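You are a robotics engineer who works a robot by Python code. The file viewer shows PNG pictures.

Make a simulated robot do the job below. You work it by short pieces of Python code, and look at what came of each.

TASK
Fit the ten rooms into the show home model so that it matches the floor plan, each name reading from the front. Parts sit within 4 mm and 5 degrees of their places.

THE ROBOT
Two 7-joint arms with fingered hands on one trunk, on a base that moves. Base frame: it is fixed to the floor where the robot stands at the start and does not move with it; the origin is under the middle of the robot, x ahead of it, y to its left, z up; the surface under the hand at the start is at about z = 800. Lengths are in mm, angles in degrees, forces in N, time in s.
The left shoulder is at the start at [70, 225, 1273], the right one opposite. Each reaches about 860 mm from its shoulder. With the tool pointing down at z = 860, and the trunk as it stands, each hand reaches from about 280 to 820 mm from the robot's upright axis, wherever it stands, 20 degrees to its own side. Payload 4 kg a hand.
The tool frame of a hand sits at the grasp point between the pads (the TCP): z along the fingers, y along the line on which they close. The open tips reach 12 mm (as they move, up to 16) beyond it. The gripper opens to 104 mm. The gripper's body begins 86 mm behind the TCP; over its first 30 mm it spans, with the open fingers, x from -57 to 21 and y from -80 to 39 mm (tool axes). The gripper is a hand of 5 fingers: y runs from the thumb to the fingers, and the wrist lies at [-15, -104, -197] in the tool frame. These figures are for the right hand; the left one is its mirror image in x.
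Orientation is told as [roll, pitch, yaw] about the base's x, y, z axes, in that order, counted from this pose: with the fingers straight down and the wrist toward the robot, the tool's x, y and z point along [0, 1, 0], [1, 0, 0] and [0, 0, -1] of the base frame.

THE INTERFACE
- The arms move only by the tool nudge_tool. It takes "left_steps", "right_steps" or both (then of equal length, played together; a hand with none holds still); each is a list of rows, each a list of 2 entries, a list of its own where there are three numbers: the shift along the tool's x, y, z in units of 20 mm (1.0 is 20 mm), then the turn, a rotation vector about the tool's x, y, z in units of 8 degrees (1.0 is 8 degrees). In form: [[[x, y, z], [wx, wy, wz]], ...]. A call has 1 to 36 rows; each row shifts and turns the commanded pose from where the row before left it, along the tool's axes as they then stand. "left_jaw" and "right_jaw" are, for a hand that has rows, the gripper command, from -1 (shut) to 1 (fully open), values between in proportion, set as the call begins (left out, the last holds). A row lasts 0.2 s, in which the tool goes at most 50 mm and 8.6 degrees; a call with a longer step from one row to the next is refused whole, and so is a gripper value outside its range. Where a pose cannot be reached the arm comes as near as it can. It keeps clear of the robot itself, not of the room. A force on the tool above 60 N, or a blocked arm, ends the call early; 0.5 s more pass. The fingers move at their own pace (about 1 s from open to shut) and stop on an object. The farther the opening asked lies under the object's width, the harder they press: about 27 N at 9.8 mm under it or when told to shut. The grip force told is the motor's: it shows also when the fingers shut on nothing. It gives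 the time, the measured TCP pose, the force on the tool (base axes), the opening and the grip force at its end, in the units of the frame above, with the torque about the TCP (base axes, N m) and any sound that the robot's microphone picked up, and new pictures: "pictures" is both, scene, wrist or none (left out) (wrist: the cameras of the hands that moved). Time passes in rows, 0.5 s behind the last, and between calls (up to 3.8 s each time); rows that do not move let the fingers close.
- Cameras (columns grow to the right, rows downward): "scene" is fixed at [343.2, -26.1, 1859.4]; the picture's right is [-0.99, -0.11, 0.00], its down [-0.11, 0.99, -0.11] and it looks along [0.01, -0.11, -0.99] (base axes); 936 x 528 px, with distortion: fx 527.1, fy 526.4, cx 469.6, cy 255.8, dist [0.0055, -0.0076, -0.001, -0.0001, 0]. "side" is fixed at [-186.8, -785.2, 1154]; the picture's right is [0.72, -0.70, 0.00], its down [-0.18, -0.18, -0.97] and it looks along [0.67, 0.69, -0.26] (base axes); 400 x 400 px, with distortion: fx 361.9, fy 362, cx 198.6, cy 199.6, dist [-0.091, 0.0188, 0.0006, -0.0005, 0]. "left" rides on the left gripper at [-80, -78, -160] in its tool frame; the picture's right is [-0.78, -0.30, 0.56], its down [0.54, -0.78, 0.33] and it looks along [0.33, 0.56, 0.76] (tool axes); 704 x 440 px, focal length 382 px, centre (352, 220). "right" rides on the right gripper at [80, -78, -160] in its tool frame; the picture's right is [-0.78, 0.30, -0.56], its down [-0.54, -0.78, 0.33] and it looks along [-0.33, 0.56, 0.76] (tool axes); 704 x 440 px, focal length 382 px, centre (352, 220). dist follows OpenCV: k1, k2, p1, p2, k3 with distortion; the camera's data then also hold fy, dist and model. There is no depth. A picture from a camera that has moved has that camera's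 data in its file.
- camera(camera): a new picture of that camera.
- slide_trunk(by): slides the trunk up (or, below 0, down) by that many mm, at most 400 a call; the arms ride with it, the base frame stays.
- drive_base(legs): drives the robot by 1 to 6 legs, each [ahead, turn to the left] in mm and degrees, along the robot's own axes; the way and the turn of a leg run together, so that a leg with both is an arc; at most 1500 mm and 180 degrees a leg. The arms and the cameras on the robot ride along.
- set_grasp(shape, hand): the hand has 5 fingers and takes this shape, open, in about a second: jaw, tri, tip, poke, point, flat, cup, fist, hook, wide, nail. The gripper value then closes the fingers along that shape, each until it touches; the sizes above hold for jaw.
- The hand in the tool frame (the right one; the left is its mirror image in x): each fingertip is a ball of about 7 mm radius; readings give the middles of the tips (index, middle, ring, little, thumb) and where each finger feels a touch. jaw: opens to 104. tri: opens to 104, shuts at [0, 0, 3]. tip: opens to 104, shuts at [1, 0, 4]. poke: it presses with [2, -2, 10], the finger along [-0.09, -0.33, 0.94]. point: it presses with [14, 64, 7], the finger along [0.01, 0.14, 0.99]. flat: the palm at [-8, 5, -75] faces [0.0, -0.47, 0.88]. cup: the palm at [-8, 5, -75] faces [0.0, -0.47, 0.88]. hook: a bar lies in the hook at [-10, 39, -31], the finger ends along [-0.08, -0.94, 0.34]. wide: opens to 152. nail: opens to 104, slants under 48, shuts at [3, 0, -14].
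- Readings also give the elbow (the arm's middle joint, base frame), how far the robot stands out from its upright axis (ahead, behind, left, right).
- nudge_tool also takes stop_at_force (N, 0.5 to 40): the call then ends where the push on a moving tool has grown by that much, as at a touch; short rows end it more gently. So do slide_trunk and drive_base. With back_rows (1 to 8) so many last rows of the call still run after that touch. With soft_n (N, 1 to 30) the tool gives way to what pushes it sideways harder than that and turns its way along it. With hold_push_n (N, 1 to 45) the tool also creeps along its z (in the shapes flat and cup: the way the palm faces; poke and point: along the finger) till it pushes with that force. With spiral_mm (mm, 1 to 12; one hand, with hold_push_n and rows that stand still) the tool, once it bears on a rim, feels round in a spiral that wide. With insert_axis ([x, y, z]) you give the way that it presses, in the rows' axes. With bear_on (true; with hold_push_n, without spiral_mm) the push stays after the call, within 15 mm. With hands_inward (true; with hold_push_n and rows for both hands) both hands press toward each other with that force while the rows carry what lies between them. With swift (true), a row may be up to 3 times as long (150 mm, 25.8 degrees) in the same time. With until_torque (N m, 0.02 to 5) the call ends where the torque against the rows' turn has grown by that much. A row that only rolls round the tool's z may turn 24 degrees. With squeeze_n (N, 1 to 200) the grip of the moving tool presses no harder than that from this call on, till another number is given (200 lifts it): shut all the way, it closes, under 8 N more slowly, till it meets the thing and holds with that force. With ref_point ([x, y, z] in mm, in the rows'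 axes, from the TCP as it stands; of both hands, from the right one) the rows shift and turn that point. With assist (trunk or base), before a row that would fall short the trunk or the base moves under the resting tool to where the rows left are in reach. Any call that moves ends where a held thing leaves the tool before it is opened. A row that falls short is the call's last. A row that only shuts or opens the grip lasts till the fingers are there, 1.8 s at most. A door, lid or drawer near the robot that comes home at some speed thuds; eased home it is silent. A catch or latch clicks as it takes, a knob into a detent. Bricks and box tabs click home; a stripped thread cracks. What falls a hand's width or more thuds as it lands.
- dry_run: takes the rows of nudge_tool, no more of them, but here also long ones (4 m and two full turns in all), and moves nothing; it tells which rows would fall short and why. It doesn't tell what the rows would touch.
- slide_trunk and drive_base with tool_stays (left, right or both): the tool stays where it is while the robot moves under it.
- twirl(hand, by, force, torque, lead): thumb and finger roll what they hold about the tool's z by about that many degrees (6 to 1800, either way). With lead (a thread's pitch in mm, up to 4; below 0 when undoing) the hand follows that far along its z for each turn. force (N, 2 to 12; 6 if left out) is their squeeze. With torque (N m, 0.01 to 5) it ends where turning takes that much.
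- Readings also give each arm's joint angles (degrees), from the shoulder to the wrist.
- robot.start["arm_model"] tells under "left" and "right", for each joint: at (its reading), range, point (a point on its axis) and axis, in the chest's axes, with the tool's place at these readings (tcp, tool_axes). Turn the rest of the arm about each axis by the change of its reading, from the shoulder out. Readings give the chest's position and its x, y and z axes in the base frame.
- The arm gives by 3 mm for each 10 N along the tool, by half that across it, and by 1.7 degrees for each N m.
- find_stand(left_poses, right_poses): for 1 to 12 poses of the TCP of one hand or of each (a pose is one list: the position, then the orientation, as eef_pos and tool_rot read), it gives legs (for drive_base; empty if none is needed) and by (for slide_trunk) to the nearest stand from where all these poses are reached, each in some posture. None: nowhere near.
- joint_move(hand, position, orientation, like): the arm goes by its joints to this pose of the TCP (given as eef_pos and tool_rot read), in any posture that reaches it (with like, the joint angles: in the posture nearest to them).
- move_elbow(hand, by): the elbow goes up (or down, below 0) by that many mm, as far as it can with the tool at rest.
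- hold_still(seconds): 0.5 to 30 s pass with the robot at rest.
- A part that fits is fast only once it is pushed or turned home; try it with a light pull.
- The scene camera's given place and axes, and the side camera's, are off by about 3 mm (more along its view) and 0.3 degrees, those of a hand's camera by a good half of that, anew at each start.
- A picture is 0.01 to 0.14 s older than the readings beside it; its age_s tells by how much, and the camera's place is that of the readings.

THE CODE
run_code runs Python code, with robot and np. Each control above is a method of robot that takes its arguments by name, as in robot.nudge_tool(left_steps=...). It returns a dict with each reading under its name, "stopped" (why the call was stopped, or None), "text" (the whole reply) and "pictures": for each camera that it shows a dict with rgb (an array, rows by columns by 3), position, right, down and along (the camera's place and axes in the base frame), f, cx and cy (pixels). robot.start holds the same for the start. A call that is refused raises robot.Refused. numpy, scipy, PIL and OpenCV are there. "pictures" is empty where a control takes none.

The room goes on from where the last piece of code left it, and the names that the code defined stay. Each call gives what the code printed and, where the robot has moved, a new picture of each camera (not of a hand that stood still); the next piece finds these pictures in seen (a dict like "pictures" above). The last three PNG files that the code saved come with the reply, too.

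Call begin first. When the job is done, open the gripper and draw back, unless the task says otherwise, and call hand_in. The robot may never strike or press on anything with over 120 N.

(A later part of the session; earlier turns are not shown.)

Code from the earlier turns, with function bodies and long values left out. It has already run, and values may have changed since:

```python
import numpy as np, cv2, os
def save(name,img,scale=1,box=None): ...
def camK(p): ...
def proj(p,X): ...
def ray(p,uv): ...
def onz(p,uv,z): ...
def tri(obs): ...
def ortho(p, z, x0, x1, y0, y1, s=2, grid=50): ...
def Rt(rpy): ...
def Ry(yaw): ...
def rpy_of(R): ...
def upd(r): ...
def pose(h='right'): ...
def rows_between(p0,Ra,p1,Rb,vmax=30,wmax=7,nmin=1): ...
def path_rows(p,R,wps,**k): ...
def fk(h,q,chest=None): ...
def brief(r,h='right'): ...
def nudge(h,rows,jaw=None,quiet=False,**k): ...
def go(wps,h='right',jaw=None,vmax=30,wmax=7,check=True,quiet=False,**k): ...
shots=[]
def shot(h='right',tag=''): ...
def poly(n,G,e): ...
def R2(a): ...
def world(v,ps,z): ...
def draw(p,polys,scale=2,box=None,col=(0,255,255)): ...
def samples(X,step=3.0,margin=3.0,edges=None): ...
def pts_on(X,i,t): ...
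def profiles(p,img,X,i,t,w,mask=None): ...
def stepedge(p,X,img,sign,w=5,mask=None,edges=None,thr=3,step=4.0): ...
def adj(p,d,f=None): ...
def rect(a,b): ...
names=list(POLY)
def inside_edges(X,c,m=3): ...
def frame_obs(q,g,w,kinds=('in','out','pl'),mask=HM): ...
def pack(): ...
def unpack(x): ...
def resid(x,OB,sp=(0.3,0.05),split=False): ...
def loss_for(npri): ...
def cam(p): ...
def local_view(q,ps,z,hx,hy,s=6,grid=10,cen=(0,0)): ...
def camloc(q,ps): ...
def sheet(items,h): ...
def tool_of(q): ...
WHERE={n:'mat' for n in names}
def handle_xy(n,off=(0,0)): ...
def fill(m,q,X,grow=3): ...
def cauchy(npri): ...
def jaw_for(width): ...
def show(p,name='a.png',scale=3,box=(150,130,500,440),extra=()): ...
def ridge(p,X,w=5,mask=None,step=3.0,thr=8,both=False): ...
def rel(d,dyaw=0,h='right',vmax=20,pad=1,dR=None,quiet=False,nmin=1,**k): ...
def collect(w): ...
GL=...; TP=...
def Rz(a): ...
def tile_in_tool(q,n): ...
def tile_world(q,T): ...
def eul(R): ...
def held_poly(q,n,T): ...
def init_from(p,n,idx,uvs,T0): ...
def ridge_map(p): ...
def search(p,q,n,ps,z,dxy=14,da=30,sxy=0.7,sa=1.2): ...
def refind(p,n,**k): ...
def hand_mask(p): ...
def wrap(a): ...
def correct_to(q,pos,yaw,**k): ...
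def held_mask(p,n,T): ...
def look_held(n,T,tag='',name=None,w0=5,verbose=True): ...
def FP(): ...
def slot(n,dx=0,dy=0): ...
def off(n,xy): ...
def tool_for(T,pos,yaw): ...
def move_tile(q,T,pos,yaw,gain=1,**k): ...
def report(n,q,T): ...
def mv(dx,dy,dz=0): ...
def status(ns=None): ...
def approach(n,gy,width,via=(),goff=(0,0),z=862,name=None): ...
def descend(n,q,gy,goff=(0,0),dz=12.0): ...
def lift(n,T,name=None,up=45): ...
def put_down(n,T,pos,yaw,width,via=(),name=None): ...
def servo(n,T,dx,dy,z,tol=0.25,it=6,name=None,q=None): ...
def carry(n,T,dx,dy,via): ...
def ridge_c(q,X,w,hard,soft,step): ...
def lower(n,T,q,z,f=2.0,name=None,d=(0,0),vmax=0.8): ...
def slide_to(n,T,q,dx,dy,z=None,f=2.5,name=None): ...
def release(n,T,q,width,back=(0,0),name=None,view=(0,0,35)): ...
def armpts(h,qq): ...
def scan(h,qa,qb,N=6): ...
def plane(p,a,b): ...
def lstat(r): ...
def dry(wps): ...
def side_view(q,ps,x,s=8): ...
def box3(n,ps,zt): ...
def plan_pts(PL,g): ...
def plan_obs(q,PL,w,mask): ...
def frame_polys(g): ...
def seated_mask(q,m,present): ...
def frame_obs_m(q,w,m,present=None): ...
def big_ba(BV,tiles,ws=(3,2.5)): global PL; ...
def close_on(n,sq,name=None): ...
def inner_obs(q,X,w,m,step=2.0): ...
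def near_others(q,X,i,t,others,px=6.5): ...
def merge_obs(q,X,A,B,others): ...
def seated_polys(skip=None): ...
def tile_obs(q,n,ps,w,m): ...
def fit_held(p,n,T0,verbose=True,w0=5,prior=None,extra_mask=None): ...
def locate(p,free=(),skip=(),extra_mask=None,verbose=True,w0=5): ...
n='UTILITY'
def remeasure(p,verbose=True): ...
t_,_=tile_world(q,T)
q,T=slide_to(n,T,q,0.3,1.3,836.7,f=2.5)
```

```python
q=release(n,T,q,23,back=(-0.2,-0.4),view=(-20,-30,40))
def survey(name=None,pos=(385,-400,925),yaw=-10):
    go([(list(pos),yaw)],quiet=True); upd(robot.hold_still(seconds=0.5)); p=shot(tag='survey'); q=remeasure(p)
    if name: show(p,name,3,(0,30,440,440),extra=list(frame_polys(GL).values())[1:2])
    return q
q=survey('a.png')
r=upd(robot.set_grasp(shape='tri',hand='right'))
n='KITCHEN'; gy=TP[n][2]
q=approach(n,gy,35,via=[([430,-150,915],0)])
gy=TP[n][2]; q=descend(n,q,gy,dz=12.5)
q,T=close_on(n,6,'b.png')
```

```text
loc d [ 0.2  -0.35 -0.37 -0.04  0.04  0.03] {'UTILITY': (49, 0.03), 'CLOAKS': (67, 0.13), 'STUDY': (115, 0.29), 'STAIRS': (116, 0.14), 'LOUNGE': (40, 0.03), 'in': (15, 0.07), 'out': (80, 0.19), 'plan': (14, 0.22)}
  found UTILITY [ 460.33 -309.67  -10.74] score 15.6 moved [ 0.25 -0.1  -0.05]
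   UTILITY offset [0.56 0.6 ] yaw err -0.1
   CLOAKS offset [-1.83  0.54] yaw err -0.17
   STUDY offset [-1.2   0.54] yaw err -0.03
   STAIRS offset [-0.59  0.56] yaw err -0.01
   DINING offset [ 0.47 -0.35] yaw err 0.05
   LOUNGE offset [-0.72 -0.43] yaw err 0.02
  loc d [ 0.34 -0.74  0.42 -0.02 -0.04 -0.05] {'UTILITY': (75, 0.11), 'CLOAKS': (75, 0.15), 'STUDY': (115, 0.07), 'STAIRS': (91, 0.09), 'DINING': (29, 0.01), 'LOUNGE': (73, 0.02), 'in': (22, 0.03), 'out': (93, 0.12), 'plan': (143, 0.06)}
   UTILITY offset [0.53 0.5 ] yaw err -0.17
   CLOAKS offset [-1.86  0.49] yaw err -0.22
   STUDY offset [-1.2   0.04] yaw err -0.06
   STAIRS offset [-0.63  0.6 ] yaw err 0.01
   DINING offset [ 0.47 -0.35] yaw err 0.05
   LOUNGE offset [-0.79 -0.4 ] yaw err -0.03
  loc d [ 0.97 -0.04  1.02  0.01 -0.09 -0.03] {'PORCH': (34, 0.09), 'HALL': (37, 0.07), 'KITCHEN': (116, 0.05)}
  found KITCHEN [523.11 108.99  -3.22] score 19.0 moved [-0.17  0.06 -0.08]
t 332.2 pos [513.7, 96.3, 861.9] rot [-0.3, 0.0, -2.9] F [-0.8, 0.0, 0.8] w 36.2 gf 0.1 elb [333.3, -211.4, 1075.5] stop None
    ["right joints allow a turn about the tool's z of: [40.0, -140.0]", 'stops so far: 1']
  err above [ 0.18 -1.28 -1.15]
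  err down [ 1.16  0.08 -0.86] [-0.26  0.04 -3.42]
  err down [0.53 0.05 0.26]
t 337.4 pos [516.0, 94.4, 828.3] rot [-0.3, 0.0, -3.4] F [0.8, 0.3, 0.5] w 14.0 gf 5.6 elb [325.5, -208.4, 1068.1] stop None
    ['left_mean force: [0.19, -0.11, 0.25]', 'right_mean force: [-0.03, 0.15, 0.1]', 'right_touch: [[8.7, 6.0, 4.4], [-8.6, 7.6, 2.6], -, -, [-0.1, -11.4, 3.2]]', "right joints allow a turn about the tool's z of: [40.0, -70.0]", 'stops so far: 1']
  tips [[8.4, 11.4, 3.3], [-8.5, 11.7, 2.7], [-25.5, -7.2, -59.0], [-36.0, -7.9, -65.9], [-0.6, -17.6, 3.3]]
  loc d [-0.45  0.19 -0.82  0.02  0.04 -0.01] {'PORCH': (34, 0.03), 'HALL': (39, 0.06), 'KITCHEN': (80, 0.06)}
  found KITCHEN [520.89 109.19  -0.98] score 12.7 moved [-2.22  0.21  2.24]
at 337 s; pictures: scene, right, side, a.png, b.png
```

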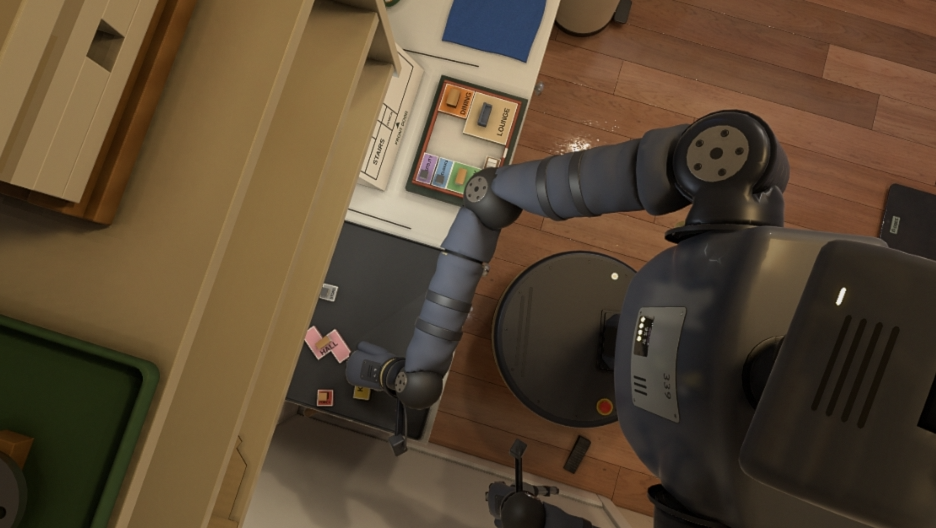

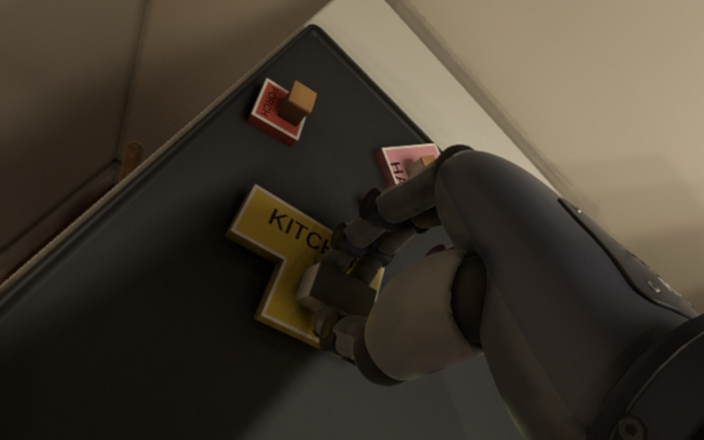

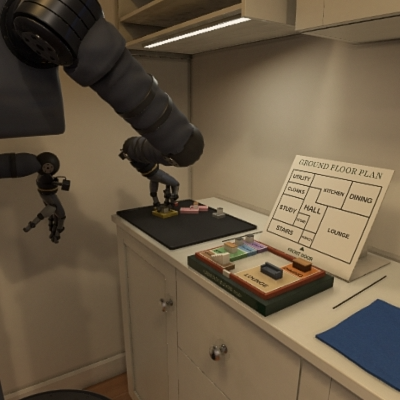

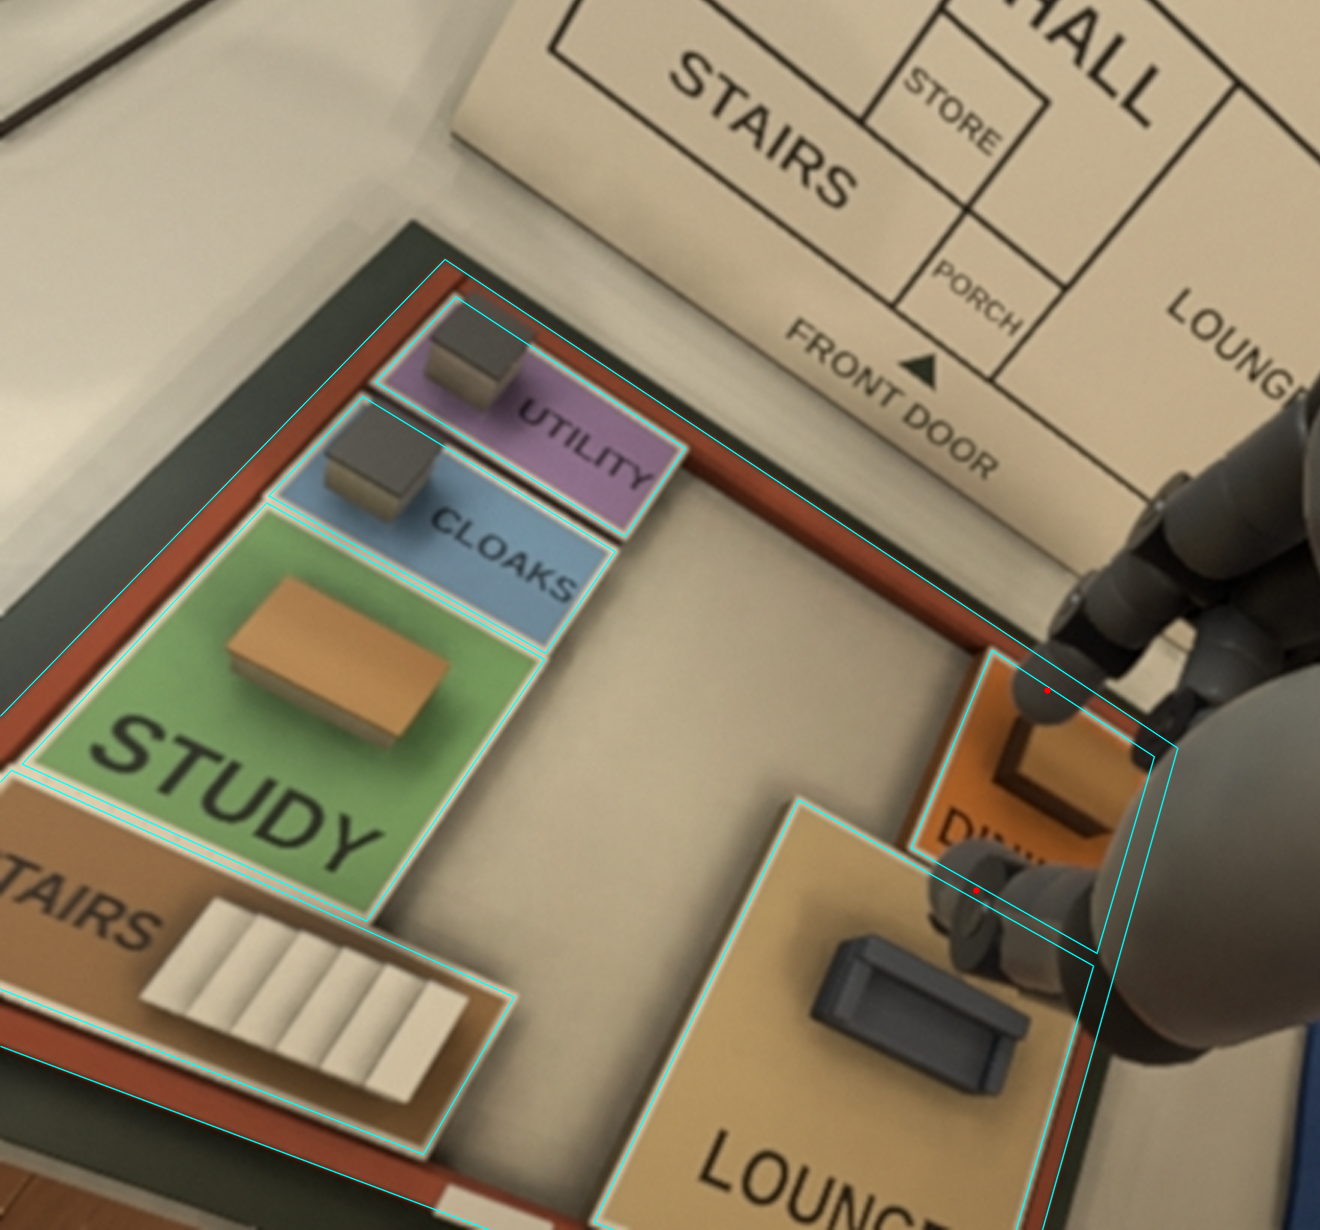

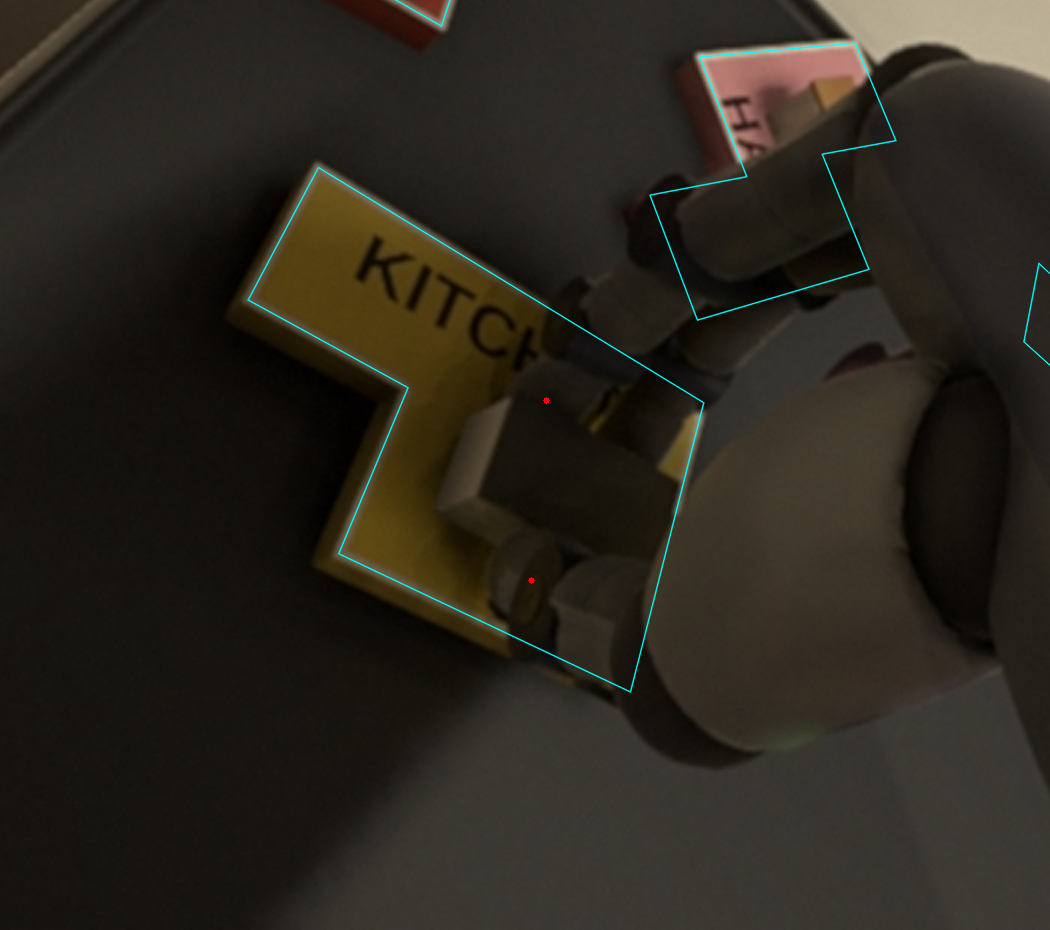

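```python
p,q,T=lift(n,T,up=60)
q,T=carry(n,T,-0.4,0.08,[([470,-50,902],-5),([440,-250,905],-10)])
q,T=servo(n,T,-0.4,0.08,848.3,q=q,tol=0.4,name='a.png')
print(shots[-1]['info'],shots[-1]['fitq'])
```

```text
held at [520.95 108.55 825.22] [ 0.84  0.69 -0.96] in tool [15.03  4.   12.94]
t 340.4 pos [514.7, 94.6, 898.5] rot [-0.3, 0.1, -3.4] F [-0.2, 0.1, -0.9] w 12.0 gf 6.1 elb [344.8, -214.8, 1089.7] stop None
    ['right_touch: [[8.9, 5.9, 3.3], [-8.6, 7.5, 3.5], -, -, [-0.1, -10.9, 3.1]]', "right joints allow a turn about the tool's z of: [50.0, -150.0]", 'stops so far: 1']
  held: grip shift [ 0.41 -0.37 -0.47  1.3   0.7   0.04] good pts/edge [19, 0, 42, 12, 30, 26] res 0.04
  loc d [ 0.23 -0.13  0.51 -0.01 -0.02 -0.02] {'PORCH': (31, 0.07), 'HALL': (51, 0.05)}
  held at [520.31 109.61 886.88] [ 0.68  1.28 -1.06] in tool [15.48  3.56 12.02]
  held: grip shift [-0.3   0.16  0.68 -0.08  0.56  1.07] good pts/edge [27, 3, 29, 28, 30, 30] res 0.03
  loc d [ 0.71  0.16  0.54  0.05  0.   -0.09] {'UTILITY': (76, 0.09), 'CLOAKS': (76, 0.1), 'STUDY': (84, 0.11), 'STAIRS': (12, 0.07), 'DINING': (17, 0.05), 'LOUNGE': (55, 0.04), 'out': (39, 0.09), 'plan': (138, 0.06)}
  held at [ 434.21 -384.05  877.08] [ -0.03  -1.41 -11.39] in tool [14.67  4.57 13.1 ]
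  KITCHEN offset [ 3.65 -2.22] z 877.08 tilt [-0.03 -1.41] yaw err -0.75
  KITCHEN offset [-0.94  0.79] z 849.57 tilt [0.23 0.11] yaw err -0.24
  KITCHEN offset [-0.45 -0.34] z 848.91 tilt [0.2  0.15] yaw err -0.27
  KITCHEN offset [-0.5  -0.01] z 848.06 tilt [0.17 0.19] yaw err 0.23
{'UTILITY': (67, 0.07), 'CLOAKS': (76, 0.12), 'STUDY': (89, 0.1), 'STAIRS': (18, 0.09), 'LOUNGE': (35, 0.02), 'out': (42, 0.1), 'plan': (113, 0.09)} [28, 0, 50, 28, 30, 30]
at 350 s; pictures: scene, right, side, a.png
```

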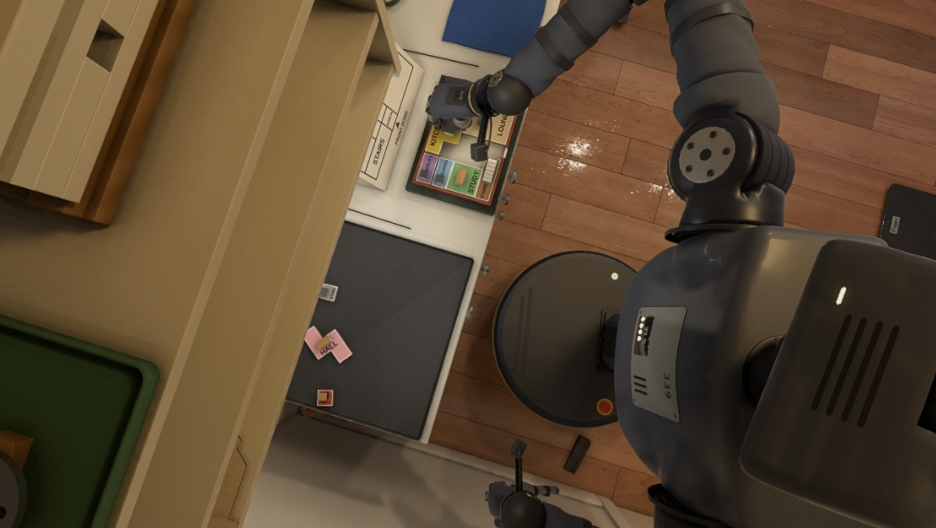

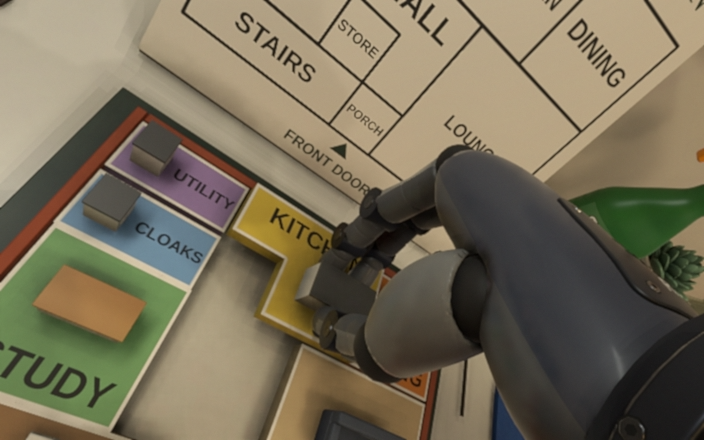

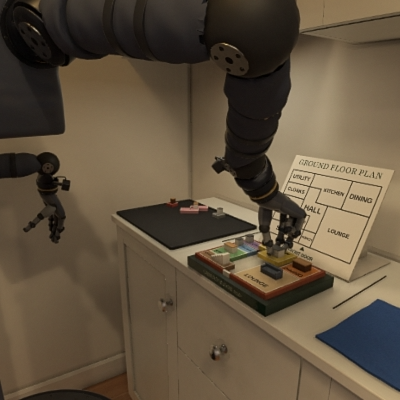

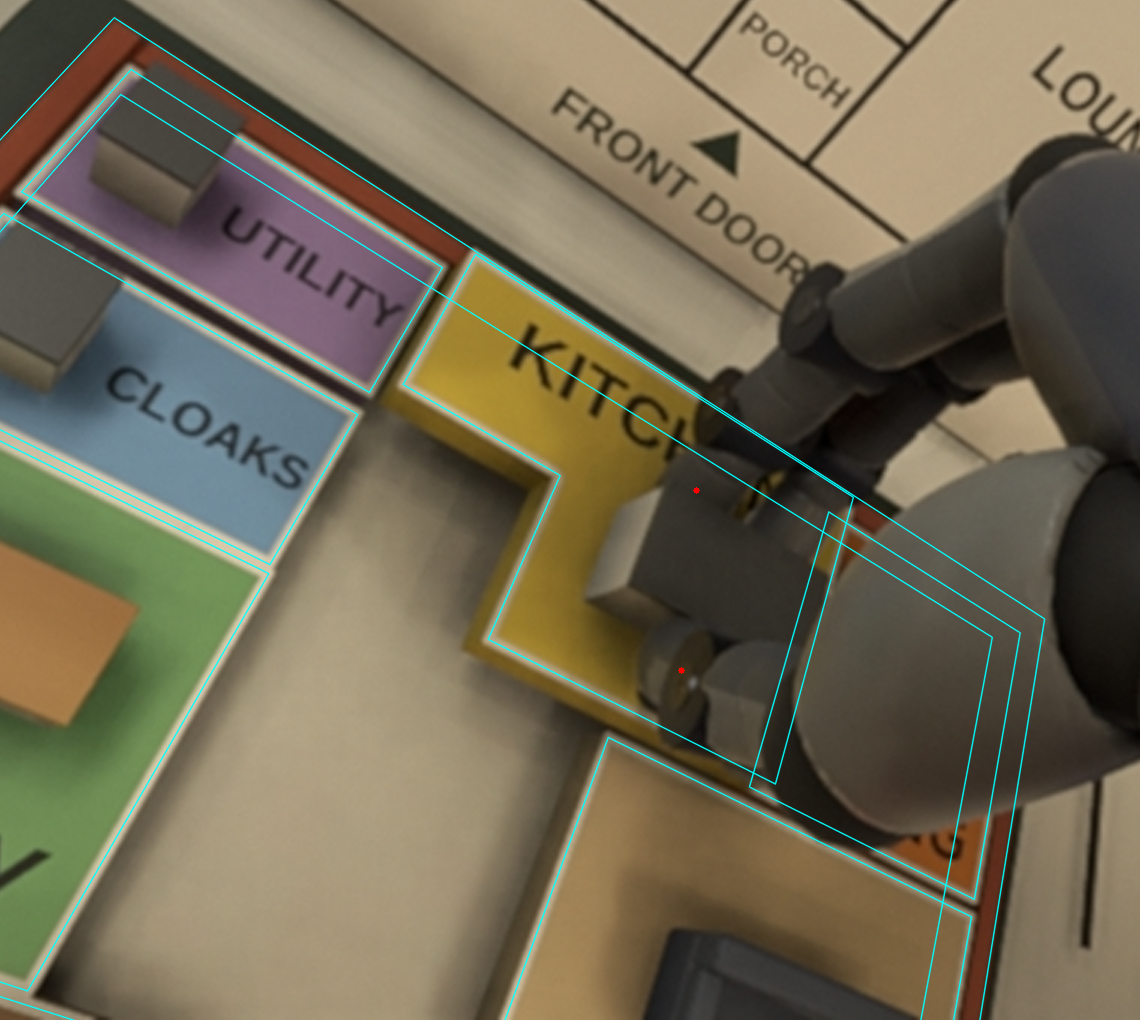

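```python
q,T=lower(n,T,q,844,vmax=0.7,f=2,d=(0.1,0.05))
t_,_=tile_world(q,T)
if t_[2]<845.2:
    q,T=lower(n,T,q,837.0,vmax=0.8,f=2,name='a.png')
```

```text
KITCHEN offset [-0.17  0.39] z 843.18 tilt [-0.33  1.54] yaw err 0.83
    F [0.11, 0.28, -0.06] [28, 0, 50, 28, 30, 30]
  KITCHEN offset [-0.73  0.25] z 837.32 tilt [-0.61  1.1 ] yaw err 1.65
    F [0.01, -0.28, 0.02] [26, 0, 50, 28, 30, 30]
at 354 s; pictures: scene, right, side, a.png
```

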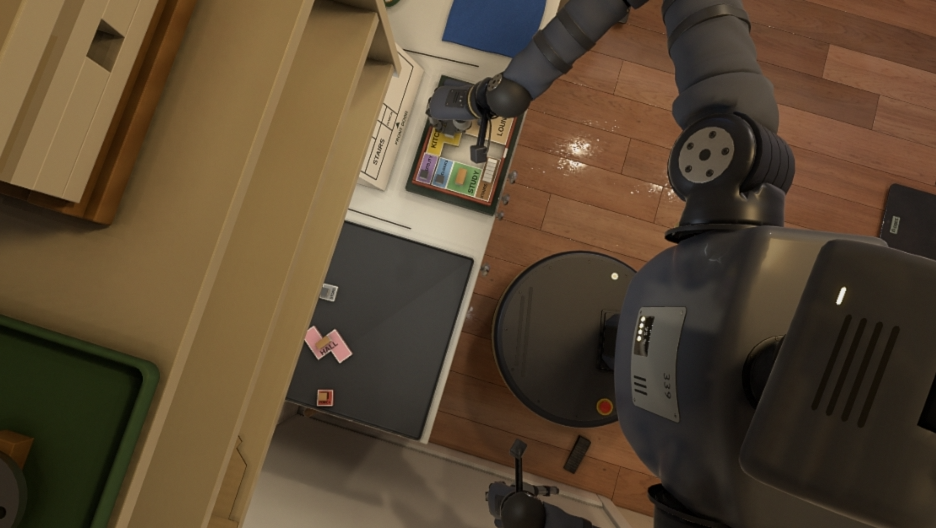

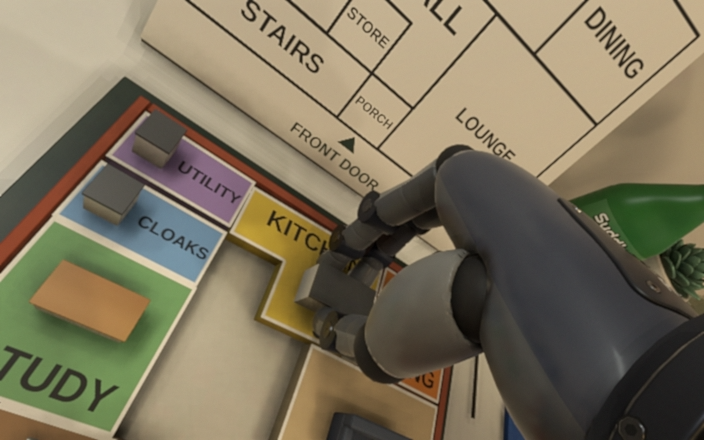

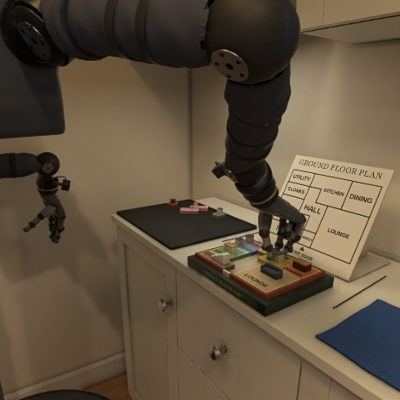

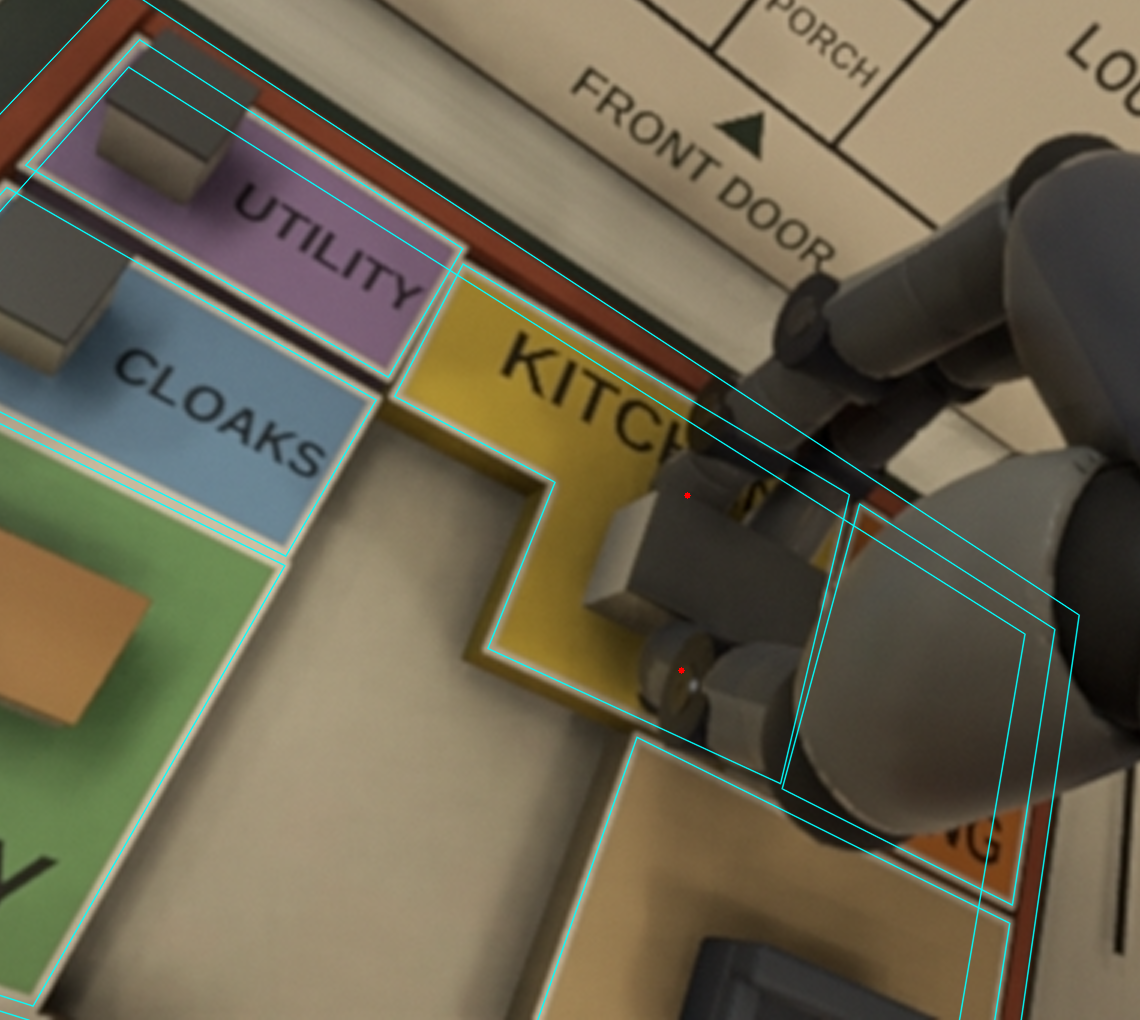

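```python
r=move_tile(q,T,np.r_[slot(n,0.2,-0.4),836.9],GL['fa'],vmax=0.5,pad=3,nmin=4,stop_at_force=2.5,quiet=True)
p,q,T=look_held(n,T,'K1',verbose=False); report(n,q,T)
q,T=slide_to(n,T,q,1.5,-1.6,836.4,f=2.5,name='a.png')
```

```text
held at [ 430.66 -382.19  836.42] [ -0.13   0.02 -11.02] in tool [14.71  3.82 13.14]
  KITCHEN offset [-0.18 -1.05] z 836.42 tilt [-0.13  0.02] yaw err -0.38
t 357.3 pos [422.9, -394.6, 848.2] rot [-0.4, -0.9, -13.4] F [-1.0, 1.8, 0.7] w 12.9 gf 6.6 elb [117.0, -541.8, 1218.6] stop stopped in row 5 (right hand): the force on the tool changed by as much as was asked; the commanded pose now lies on the row's line, as far along as the tool got
    ['left_mean force: [0.27, 0.73, 0.02]', 'right_mean force: [-1.57, 1.77, 0.62]', 'right_touch: [[7.8, 6.1, 4.2], [-9.4, 6.6, 3.2], -, -, [-0.7, -12.4, 2.8]]', "right joints allow a turn about the tool's z of: [120.0, -30.0]", 'stops so far: 1', "stopped in row 5 (right hand): the force on the tool changed by as much as was asked; the commanded pose now lies on the row's line, as far along as the tool got"]
  KITCHEN offset [ 0.59 -1.2 ] z 836.42 tilt [0.02 0.22] yaw err -0.02
    F [-1.57, 1.77, 0.62] [28, 0, 52, 28, 30, 30]
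at 357 s; pictures: scene, side, a.png
```

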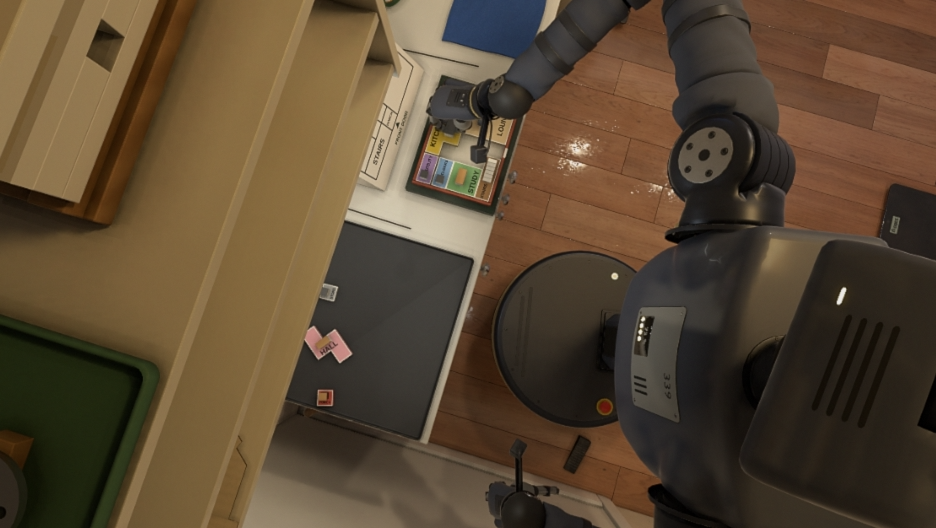

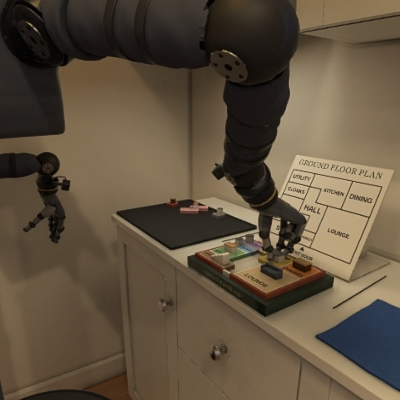

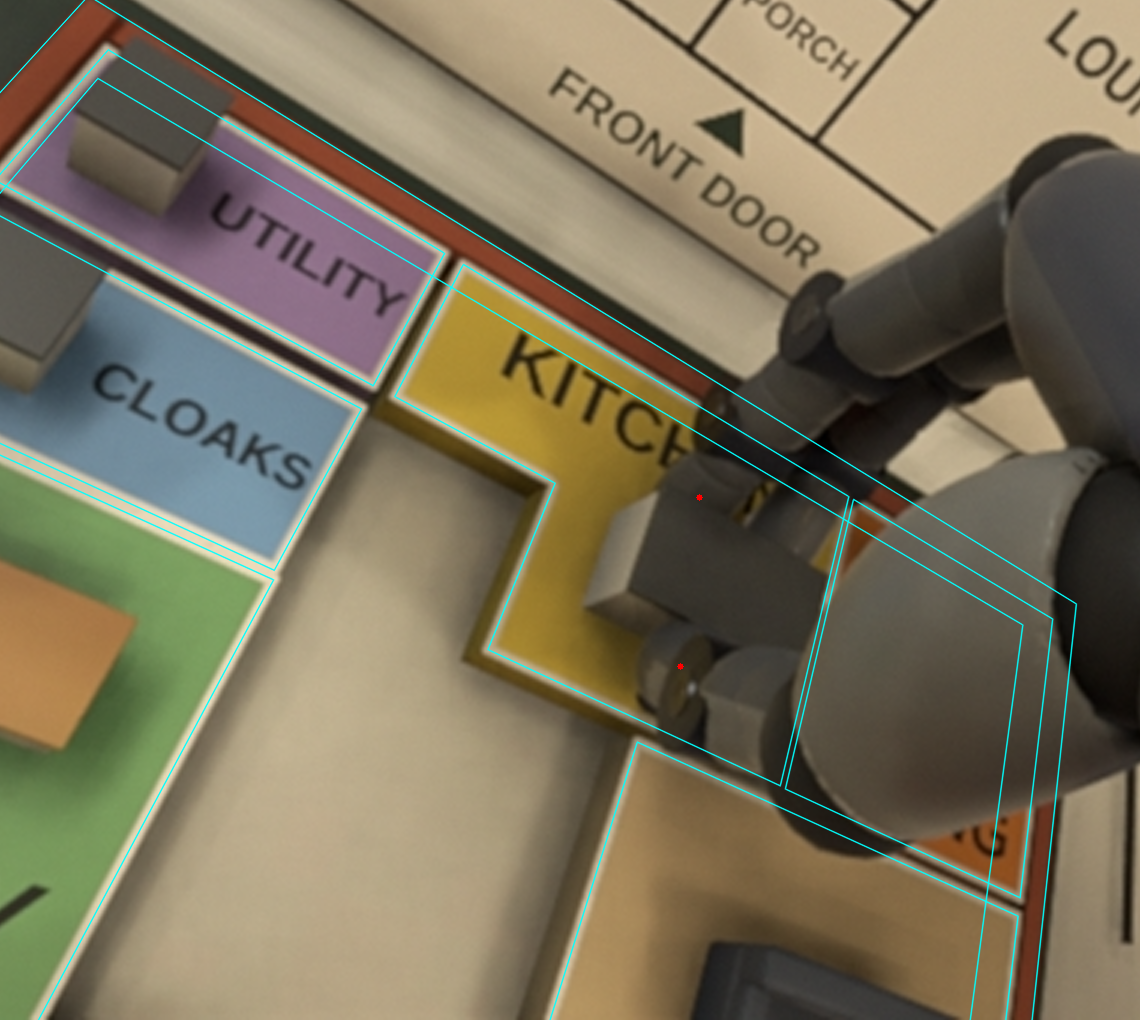

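```python
q=release(n,T,q,28,back=(-0.4,0.4),view=(-20,-10,40))
q=survey('a.png')
n='HALL'; h=handle_xy(n)
for y in (-47.9,-40,-30): print(y,dry([([480,-100,915],-10),([h[0],h[1],890],y),([h[0],h[1],827],y)]))
print(robot.find_stand(right_poses=[[h[0],h[1],826,0,0,-47.9],[400,-360,848,0,0,-10.6]])['text'][:400])
```

```text
loc d [ 0.88  0.14 -0.06  0.    0.01  0.04] {'UTILITY': (76, 0.12), 'CLOAKS': (76, 0.11), 'STUDY': (98, 0.11), 'STAIRS': (46, 0.09), 'KITCHEN': (136, 0.09), 'DINING': (23, 0.25), 'LOUNGE': (59, 0.03), 'out': (64, 0.1), 'plan': (141, 0.07)}
  found KITCHEN [ 431.27 -382.38  -10.62] score 25.0 moved [-0.12  0.11  0.04]
   UTILITY offset [0.53 0.5 ] yaw err -0.17
   CLOAKS offset [-1.86  0.49] yaw err -0.22
   STUDY offset [-1.2   0.04] yaw err -0.06
   STAIRS offset [-0.63  0.6 ] yaw err 0.01
   KITCHEN offset [ 0.45 -1.12] yaw err 0.02
   DINING offset [ 0.47 -0.35] yaw err 0.05
   LOUNGE offset [-0.79 -0.4 ] yaw err -0.03
  loc d [ 0.92 -0.15  0.63  0.06 -0.02 -0.03] {'UTILITY': (73, 0.11), 'CLOAKS': (75, 0.15), 'STUDY': (115, 0.09), 'STAIRS': (90, 0.1), 'KITCHEN': (134, 0.1), 'DINING': (22, 0.01), 'LOUNGE': (78, 0.02), 'out': (89, 0.1), 'plan': (143, 0.07)}
   UTILITY offset [0.52 0.53] yaw err -0.13
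   CLOAKS offset [-1.85  0.49] yaw err -0.23
   STUDY offset [-1.2   0.06] yaw err -0.08
   STAIRS offset [-0.63  0.66] yaw err -0.0
   KITCHEN offset [ 0.43 -1.14] yaw err 0.03
   DINING offset [ 0.47 -0.35] yaw err 0.05
   LOUNGE offset [-0.89 -0.36] yaw err -0.03
-47.9 (9, "right hand would fall short: row 9 (row 9: the arm would meet the robot's body; short by 12.0 mm and 0.0 degrees; the last pose is in reach with the trunk moved by -150.0 mm; with assist the robot looks for a place from which the rows are in reach)")
-40 (8, 'every row is in reach')
-30 (8, 'every row is in reach')
legs: [[0.0, 45.0], [106.1, 0.0], [0.0, -45.0]]
by: -100.0
at 365 s; pictures: scene, right, side, a.png
```

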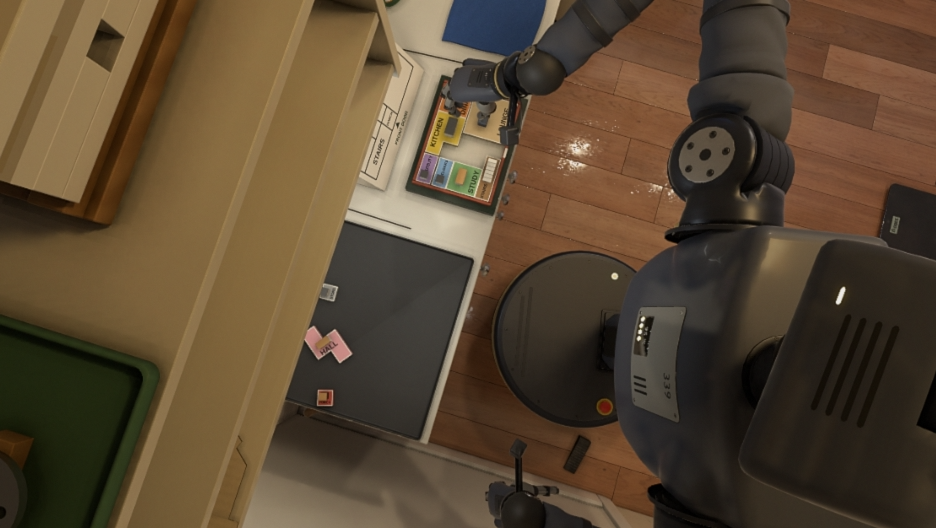

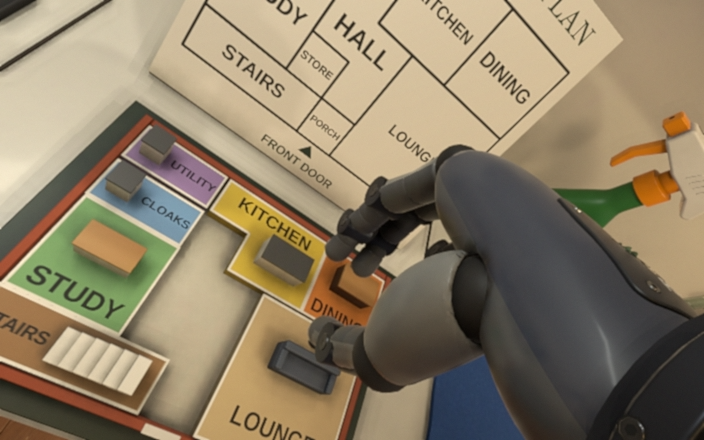

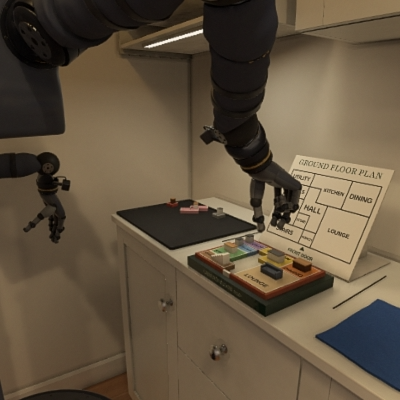

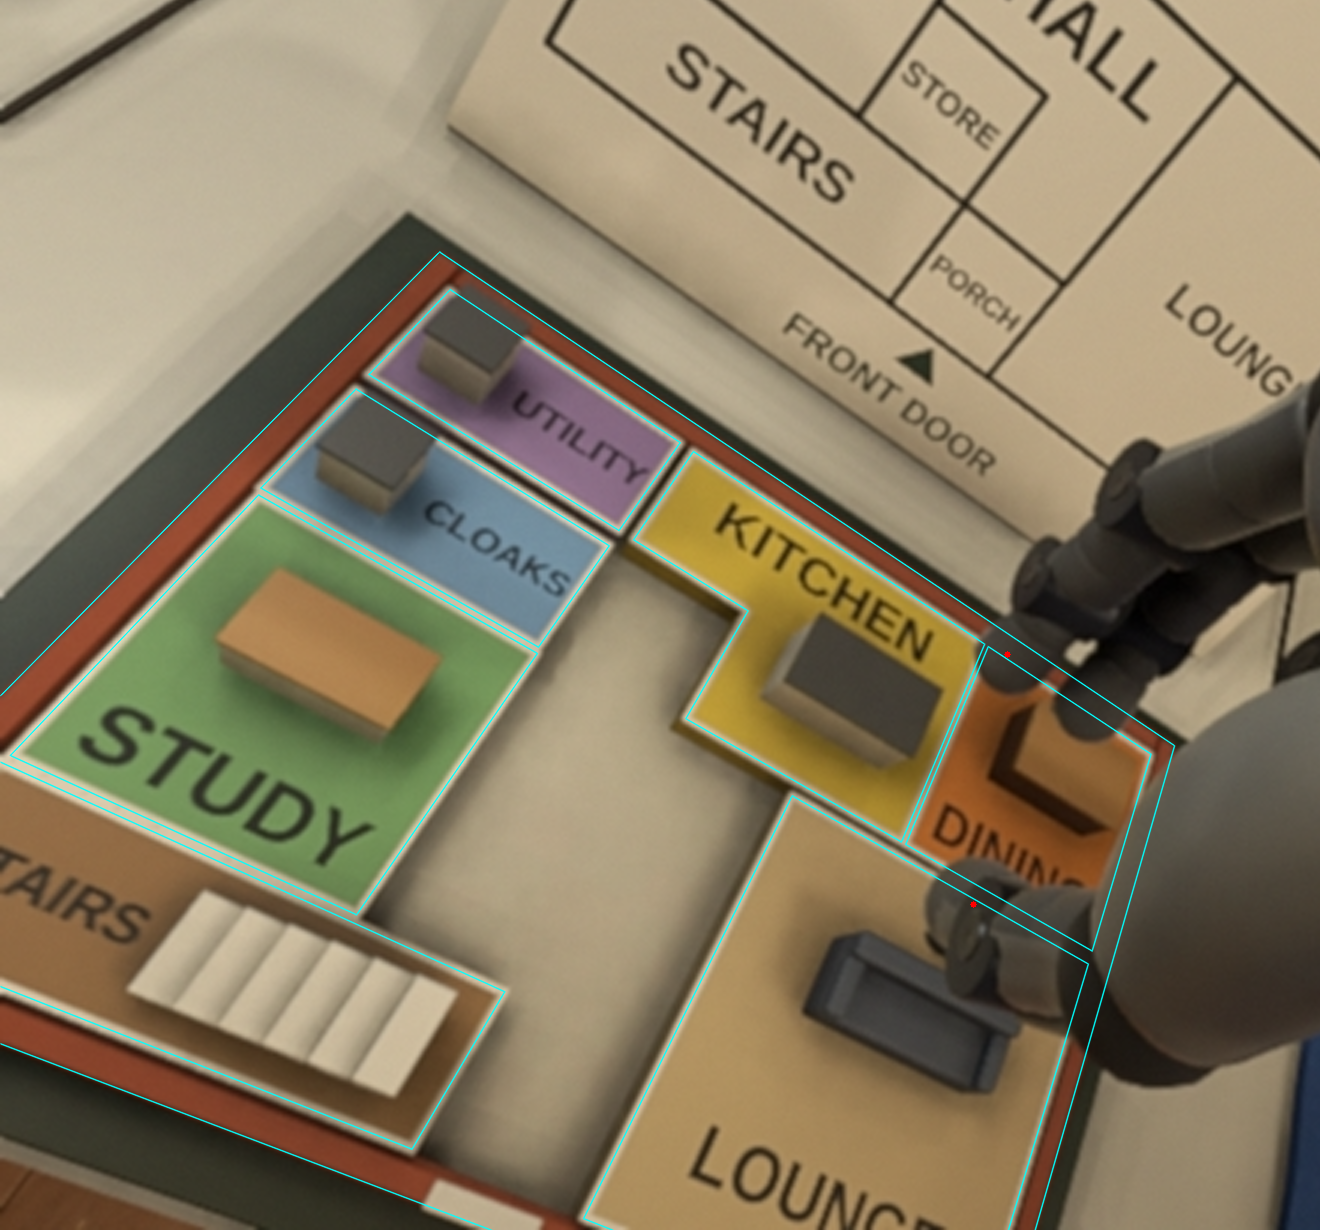

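```python
r=upd(robot.set_grasp(shape='tip',hand='right'))
n='HALL'; gy=TP[n][2]+90
q=approach(n,gy,43,via=[([450,-150,915],20)],name='a.png')
gy=TP[n][2]+90; q=descend(n,q,gy,dz=12.5)
q,T=close_on(n,4,'b.png')
```

```text
loc d [-0.29 -0.08  1.74 -0.02  0.02 -0.01] {'PORCH': (27, 0.05), 'STORE': (8, 0.13), 'HALL': (118, 0.1)}
  found HALL [616.69  57.61 -47.85] score 19.0 moved [0.02 0.01 0.02]
t 371.0 pos [620.2, 55.0, 862.4] rot [0.0, 0.1, 41.9] F [0.3, 0.1, 1.0] w 41.6 gf 0.1 elb [358.3, -263.9, 1121.3] stop None
    ["right joints allow a turn about the tool's z of: [90.0, -50.0]", 'stops so far: 1']
  err above [ 0.56 -0.73  0.5 ]
  err down [ 0.6  -0.63 -1.35] [1.00e-02 4.00e-02 4.24e+01]
  err down [-0.41 -0.6   0.08]
t 376.0 pos [620.1, 53.3, 827.6] rot [0.0, 0.2, 42.4] F [-0.1, 0.6, -0.9] w 18.9 gf 3.8 elb [351.4, -247.7, 1107.6] stop None
    ['left_mean force: [-0.04, -0.03, -0.04]', 'right_mean force: [0.05, -0.11, 0.15]', 'right_touch: [[0.2, 13.6, 4.0], -, -, -, [-0.4, -12.5, 3.2]]', "right joints allow a turn about the tool's z of: [80.0, -40.0]", 'stops so far: 1']
  tips [[-0.1, 18.1, 4.1], [-8.9, -2.8, -52.1], [-25.0, -7.6, -60.5], [-35.6, -7.7, -65.9], [0.4, -17.9, 2.6]]
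  loc d [-0.37 -0.18  0.43 -0.01  0.02 -0.  ] {'PORCH': (25, 0.02), 'HALL': (84, 0.1)}
  found HALL [616.79  57.66 -47.88] score 14.4 moved [ 0.1   0.05 -0.03]
at 376 s; pictures: scene, right, side, a.png, b.png
```

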